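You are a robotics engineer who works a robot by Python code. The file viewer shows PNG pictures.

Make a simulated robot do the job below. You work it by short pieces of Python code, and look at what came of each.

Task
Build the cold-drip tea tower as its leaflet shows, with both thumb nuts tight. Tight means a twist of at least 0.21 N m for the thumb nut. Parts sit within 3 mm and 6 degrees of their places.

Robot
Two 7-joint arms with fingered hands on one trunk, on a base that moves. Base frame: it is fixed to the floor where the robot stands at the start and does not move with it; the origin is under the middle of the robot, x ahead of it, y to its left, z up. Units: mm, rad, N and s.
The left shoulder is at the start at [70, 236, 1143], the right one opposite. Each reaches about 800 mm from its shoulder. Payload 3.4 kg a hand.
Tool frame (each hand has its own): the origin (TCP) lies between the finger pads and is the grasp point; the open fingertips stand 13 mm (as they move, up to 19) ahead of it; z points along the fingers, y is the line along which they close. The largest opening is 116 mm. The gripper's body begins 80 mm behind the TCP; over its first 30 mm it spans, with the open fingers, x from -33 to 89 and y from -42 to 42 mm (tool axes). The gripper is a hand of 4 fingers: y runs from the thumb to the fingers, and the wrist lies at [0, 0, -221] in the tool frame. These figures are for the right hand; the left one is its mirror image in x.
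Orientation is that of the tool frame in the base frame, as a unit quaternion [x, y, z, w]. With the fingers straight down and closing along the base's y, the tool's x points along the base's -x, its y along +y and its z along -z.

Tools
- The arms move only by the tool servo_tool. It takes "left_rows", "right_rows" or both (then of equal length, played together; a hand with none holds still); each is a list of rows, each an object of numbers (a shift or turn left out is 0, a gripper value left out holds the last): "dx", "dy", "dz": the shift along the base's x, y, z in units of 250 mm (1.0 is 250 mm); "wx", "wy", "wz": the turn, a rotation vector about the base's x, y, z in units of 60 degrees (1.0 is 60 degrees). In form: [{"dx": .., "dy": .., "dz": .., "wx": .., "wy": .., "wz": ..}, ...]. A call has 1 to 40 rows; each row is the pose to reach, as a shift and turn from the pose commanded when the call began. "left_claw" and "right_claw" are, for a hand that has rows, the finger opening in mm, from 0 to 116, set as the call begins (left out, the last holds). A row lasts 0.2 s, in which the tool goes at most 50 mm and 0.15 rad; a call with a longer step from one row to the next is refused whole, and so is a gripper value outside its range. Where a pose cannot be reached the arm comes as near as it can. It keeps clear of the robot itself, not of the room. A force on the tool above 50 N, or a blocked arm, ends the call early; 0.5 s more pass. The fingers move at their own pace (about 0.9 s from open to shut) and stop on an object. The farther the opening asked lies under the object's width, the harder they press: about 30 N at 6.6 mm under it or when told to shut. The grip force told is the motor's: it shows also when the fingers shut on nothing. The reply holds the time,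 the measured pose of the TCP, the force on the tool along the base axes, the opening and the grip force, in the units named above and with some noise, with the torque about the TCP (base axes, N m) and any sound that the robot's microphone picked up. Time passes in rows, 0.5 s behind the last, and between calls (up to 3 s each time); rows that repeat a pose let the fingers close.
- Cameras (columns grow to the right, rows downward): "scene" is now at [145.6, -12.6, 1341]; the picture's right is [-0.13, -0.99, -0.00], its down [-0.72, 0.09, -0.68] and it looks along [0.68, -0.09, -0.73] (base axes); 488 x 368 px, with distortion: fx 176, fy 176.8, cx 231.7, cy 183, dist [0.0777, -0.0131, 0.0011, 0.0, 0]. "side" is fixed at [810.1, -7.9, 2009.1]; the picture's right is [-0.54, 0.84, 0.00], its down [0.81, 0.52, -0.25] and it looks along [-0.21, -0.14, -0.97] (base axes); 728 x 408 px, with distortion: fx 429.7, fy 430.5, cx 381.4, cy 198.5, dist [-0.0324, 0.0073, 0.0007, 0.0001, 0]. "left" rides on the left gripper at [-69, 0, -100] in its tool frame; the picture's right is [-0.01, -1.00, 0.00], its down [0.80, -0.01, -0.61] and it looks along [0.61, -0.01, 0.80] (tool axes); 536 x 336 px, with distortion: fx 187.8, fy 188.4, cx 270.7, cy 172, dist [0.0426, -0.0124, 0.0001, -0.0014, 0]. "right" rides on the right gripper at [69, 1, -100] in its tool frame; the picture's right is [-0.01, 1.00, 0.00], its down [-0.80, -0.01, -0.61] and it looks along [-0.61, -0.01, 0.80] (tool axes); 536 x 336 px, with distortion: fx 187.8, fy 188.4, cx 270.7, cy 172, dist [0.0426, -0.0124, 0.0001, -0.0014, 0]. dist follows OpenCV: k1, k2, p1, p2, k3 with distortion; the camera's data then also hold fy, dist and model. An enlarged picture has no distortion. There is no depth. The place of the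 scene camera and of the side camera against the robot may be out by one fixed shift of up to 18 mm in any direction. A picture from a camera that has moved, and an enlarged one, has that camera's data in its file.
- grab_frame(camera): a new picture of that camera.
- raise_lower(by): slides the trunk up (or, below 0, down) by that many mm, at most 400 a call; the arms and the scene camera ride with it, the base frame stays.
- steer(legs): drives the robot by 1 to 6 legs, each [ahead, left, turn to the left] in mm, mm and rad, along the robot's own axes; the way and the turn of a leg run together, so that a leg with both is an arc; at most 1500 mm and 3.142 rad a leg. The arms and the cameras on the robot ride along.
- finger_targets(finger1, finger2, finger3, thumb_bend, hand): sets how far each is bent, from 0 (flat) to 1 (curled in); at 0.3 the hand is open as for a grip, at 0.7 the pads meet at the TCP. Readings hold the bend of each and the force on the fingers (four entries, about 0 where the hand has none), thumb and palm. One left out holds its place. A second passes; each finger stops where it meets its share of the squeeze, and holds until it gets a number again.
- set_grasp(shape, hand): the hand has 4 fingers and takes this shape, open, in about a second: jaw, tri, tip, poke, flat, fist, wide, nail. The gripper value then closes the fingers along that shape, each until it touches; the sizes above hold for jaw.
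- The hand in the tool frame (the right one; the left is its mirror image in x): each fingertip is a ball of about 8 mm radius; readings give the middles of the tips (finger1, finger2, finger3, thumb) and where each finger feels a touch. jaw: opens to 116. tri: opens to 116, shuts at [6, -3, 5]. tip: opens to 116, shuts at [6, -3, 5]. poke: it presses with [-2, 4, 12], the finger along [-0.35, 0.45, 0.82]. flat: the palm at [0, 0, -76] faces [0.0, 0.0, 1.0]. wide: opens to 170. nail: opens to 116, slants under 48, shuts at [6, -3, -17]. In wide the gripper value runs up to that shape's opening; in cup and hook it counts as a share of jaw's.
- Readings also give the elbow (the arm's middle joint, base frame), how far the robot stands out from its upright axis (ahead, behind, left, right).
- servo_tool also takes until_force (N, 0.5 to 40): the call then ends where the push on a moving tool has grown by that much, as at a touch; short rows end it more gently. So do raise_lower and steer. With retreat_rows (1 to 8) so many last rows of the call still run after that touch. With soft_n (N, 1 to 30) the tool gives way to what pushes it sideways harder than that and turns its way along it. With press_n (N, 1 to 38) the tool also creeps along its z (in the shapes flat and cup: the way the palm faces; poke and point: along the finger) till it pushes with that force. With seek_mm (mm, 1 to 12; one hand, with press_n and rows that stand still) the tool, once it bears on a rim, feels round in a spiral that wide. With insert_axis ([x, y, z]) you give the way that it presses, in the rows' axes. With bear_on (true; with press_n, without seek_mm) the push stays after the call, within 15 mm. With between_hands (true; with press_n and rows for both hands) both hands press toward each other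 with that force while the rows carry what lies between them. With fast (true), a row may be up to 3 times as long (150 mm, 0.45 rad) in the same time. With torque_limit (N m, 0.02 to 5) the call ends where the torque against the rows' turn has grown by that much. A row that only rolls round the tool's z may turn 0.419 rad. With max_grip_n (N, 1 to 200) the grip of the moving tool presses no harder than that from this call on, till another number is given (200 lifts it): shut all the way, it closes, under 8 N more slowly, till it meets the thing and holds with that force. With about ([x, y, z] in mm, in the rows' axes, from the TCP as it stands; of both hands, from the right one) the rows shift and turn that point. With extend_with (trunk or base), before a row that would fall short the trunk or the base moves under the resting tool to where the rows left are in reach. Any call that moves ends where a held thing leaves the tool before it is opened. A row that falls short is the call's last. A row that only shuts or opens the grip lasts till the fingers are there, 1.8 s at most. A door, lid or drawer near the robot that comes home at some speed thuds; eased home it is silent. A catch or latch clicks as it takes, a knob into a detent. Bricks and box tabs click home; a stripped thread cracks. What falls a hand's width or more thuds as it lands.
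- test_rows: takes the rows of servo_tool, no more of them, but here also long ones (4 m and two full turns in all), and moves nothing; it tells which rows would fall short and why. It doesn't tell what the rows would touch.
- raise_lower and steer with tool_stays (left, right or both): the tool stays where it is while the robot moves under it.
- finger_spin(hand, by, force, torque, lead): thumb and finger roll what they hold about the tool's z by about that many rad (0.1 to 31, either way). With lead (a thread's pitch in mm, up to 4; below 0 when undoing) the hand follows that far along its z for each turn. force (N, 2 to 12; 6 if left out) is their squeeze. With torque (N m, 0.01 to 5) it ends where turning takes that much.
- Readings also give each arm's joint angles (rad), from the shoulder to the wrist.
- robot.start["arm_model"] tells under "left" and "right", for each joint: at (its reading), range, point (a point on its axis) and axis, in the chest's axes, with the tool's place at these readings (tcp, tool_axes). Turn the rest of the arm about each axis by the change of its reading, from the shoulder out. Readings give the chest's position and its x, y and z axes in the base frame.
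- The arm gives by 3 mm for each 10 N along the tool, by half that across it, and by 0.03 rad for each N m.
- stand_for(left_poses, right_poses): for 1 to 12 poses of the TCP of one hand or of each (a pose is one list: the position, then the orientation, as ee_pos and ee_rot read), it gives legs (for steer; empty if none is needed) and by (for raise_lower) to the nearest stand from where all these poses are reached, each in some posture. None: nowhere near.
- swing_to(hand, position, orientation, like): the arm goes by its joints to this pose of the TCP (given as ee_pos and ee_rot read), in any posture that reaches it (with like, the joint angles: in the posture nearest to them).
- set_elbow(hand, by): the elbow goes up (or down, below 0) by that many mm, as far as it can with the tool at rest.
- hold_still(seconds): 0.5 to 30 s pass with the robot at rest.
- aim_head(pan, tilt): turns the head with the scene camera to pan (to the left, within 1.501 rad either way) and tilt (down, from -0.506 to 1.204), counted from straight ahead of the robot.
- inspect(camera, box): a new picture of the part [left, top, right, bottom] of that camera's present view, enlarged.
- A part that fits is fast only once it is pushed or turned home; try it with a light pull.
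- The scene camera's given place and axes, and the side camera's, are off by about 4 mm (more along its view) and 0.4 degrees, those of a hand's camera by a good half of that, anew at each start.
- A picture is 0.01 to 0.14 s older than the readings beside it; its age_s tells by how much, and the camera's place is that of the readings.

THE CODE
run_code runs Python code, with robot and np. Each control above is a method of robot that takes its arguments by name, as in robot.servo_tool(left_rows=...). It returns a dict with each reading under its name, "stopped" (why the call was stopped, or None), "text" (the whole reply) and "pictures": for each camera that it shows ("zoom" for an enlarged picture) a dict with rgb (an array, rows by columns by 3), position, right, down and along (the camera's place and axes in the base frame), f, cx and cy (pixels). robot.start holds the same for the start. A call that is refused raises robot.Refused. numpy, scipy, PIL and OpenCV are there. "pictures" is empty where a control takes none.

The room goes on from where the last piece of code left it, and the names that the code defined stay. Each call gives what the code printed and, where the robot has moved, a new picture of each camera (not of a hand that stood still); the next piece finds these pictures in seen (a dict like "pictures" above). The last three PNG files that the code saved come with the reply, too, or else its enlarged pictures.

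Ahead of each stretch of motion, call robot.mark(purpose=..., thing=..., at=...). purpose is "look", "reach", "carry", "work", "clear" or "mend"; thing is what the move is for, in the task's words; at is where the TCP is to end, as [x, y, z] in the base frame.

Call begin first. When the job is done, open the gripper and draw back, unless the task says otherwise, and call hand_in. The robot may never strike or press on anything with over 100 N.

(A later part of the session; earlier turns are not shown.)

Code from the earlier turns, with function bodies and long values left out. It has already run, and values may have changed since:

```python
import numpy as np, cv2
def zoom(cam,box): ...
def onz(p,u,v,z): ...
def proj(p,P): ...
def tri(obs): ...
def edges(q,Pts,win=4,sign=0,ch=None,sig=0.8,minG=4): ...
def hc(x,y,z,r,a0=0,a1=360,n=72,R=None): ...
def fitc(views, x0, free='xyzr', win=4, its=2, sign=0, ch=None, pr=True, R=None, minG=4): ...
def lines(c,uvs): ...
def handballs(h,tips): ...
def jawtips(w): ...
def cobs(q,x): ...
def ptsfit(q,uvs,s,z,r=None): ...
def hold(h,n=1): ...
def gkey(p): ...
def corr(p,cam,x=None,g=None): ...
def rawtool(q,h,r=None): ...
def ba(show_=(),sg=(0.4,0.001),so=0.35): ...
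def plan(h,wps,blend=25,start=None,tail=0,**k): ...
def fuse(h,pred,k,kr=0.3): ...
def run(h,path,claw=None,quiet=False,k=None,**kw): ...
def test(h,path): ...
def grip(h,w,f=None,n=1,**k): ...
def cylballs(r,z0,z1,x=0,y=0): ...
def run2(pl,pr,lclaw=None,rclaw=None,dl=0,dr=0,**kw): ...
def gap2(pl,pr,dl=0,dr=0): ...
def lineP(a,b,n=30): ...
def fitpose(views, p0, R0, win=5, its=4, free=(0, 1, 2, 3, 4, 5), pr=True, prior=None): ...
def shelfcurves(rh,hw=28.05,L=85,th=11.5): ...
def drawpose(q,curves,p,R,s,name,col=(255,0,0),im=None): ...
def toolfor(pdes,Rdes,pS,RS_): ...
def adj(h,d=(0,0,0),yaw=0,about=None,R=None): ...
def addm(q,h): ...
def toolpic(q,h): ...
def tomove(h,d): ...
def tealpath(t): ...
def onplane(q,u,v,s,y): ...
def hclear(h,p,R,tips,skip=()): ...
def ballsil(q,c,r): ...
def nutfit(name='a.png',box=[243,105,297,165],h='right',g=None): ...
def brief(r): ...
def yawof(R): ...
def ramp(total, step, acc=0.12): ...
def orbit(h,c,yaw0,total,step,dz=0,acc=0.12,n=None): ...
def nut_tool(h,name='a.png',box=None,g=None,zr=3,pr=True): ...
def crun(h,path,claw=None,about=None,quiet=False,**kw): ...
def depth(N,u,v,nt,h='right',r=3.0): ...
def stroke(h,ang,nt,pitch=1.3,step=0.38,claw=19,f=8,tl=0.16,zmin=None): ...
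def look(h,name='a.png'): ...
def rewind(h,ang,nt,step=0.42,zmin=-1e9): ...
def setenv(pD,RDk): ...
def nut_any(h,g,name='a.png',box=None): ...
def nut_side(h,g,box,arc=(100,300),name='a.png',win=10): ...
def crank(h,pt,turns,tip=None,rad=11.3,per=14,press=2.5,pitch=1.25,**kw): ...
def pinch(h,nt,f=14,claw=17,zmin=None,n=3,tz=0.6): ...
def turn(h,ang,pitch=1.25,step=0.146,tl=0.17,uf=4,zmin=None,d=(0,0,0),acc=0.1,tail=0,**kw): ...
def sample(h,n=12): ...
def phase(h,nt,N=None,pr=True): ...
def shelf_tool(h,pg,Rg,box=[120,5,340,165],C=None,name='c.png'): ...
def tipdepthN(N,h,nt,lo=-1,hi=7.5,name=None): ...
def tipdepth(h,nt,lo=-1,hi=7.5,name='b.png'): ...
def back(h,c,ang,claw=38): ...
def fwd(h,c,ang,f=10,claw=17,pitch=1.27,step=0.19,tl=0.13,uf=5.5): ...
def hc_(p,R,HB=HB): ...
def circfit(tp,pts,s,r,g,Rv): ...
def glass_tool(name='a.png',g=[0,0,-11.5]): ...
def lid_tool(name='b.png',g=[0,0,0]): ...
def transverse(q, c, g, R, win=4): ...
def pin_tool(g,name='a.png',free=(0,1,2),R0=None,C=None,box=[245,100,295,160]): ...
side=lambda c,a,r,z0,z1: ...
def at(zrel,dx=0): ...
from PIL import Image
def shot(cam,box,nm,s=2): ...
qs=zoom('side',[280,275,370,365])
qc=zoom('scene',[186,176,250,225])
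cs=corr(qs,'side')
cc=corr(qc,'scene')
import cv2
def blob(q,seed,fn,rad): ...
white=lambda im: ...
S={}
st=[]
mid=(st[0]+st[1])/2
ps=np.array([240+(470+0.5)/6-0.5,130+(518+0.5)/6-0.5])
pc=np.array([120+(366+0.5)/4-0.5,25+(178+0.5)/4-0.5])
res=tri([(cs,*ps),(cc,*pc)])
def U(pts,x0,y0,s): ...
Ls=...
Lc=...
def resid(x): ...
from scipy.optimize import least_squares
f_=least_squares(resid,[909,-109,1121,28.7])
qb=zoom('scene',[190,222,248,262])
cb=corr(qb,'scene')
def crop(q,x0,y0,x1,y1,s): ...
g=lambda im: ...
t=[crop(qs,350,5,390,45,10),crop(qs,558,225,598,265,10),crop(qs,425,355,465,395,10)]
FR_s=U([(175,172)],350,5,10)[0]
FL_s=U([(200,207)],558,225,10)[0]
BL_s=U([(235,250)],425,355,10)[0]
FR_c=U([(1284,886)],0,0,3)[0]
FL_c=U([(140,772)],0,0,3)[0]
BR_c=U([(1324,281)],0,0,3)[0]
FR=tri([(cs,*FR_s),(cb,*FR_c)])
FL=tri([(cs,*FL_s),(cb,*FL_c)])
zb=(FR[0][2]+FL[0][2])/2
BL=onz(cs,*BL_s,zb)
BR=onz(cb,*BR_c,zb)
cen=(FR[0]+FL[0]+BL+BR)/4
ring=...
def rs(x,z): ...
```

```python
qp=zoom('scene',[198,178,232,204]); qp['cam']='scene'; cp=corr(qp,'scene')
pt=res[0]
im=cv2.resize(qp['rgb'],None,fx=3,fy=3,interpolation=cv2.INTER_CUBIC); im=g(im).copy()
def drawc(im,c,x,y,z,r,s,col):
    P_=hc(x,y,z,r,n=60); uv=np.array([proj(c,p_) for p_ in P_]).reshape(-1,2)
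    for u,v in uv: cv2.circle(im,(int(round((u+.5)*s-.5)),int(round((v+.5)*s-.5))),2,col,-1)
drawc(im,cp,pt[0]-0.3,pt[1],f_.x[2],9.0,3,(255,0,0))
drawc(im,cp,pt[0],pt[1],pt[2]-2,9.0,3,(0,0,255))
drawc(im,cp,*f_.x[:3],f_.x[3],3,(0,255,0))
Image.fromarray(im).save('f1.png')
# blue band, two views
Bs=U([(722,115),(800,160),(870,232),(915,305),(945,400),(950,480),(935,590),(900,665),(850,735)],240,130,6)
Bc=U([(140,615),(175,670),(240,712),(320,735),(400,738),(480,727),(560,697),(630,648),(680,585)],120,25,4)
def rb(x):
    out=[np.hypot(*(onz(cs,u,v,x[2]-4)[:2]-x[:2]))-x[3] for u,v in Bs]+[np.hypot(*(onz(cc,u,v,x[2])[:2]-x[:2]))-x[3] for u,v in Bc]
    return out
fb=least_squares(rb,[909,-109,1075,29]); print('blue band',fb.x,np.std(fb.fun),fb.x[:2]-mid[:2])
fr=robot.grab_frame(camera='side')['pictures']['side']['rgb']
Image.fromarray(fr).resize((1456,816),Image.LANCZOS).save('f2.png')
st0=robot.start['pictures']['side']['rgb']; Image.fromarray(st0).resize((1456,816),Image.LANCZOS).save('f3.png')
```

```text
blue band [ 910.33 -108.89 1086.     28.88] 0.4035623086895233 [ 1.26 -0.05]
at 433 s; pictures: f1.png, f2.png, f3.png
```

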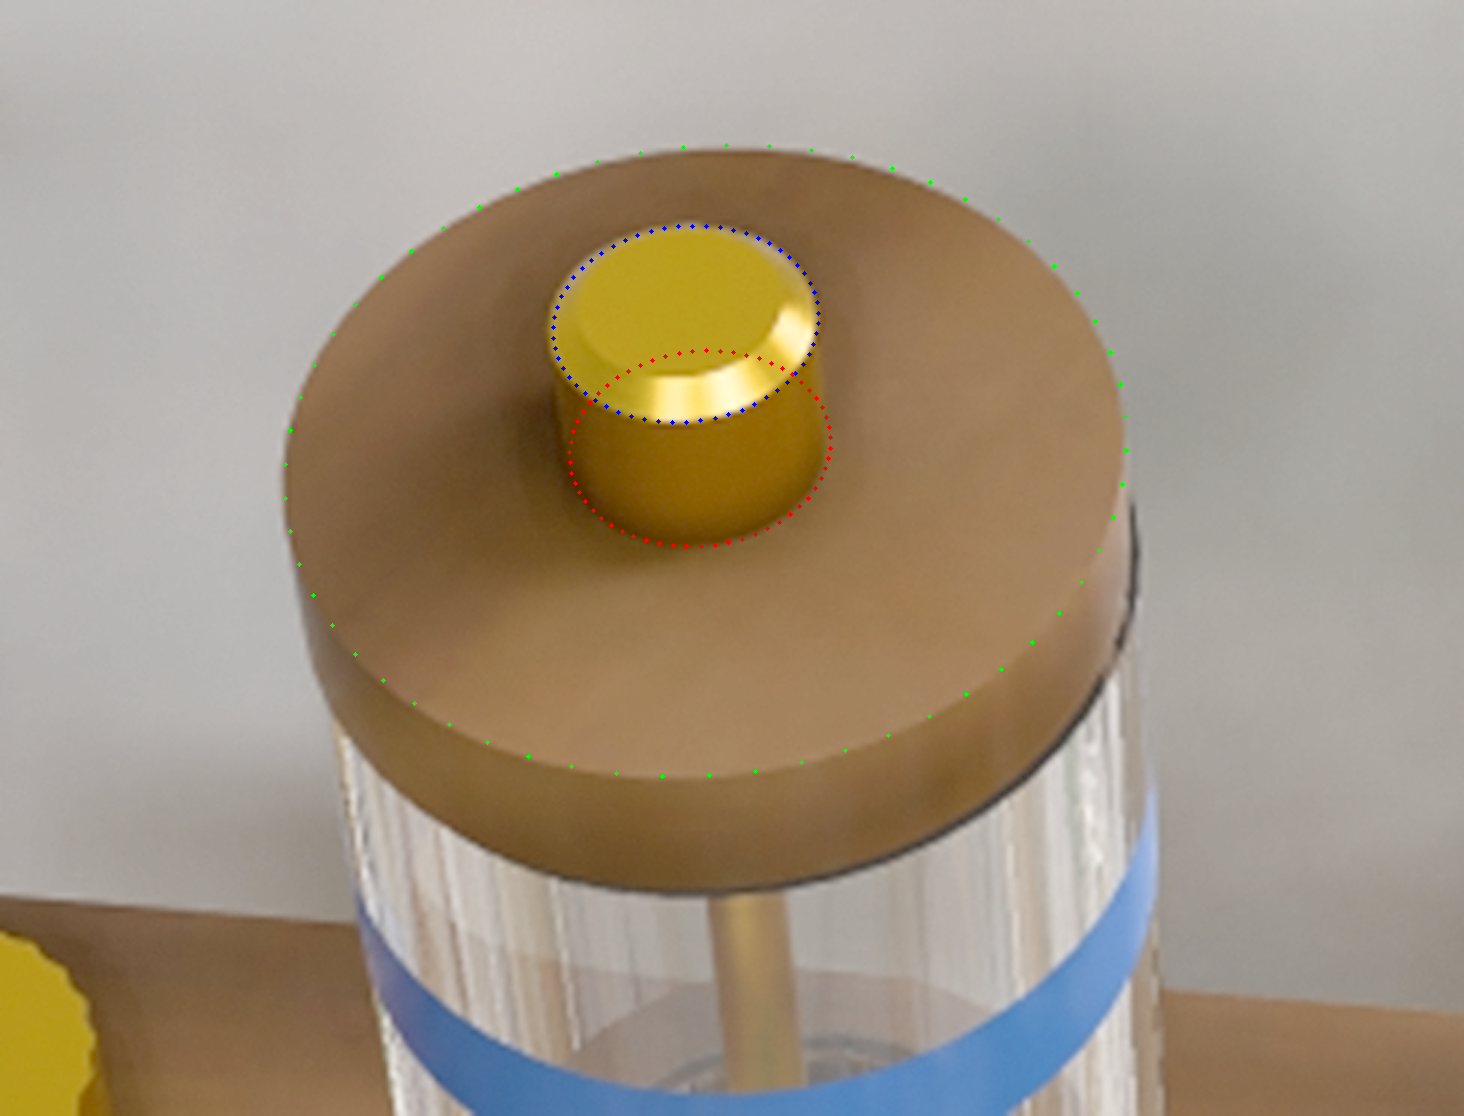

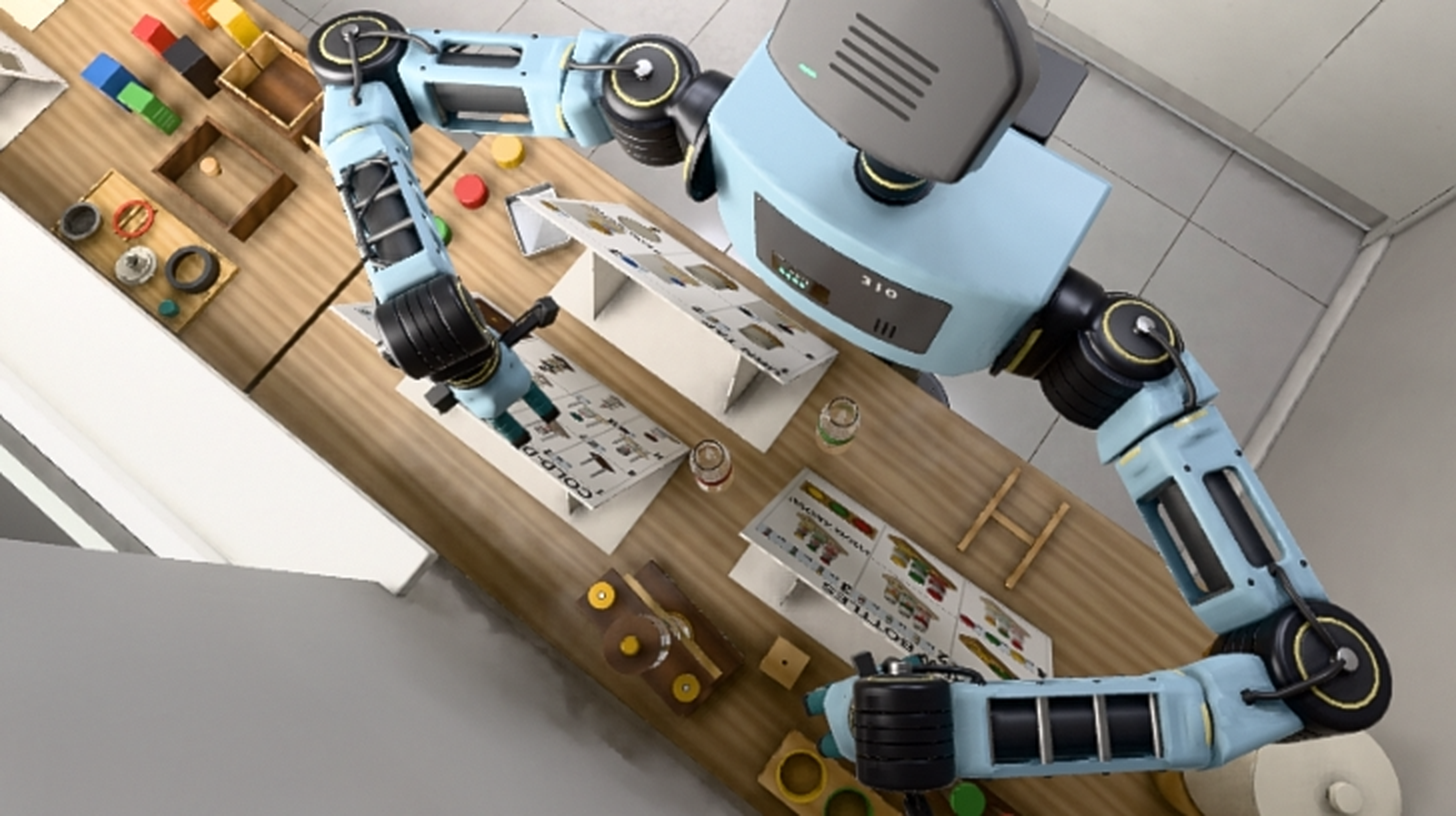

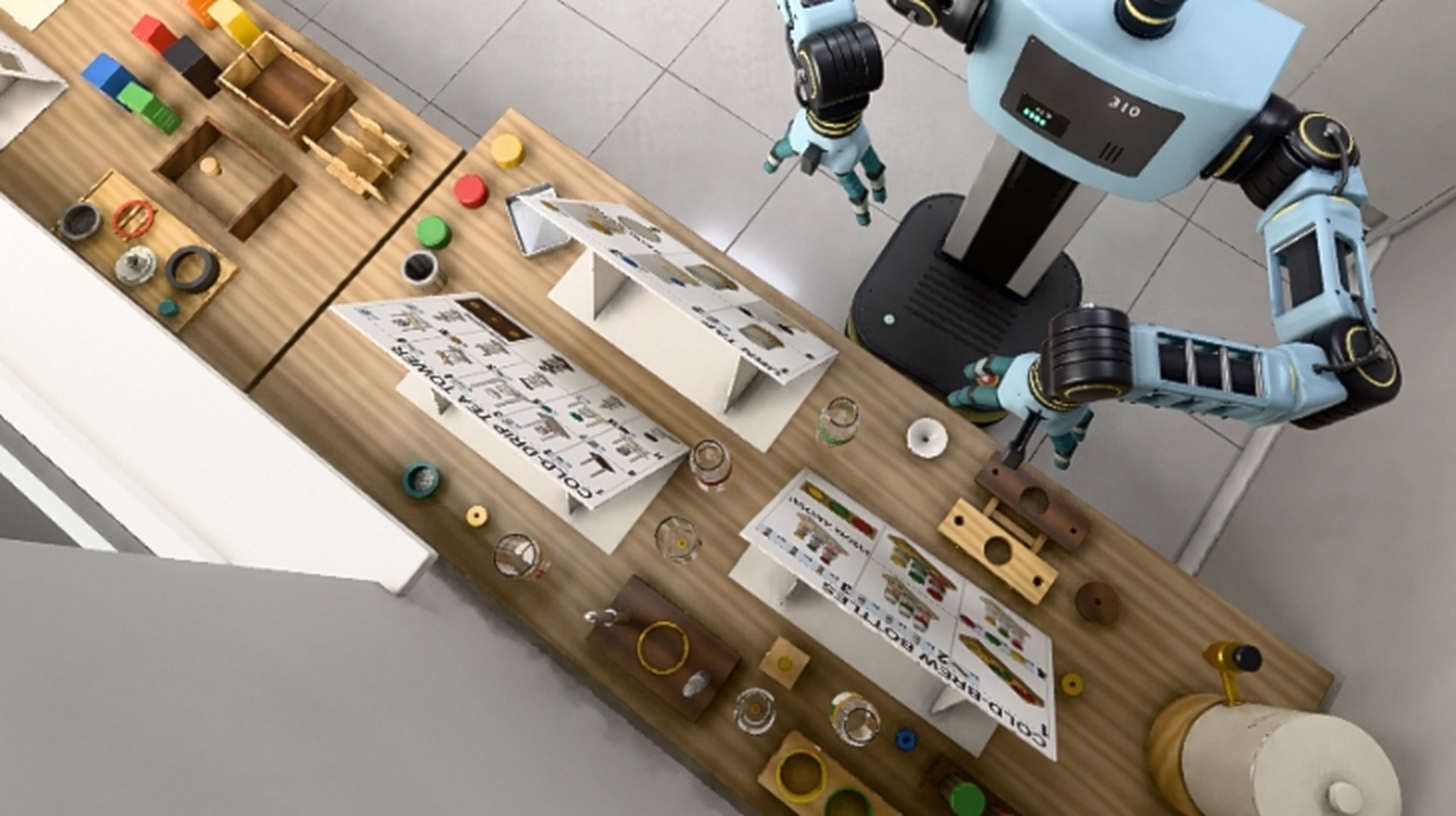

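Request:
hand_in()

```text
Handed in.
```

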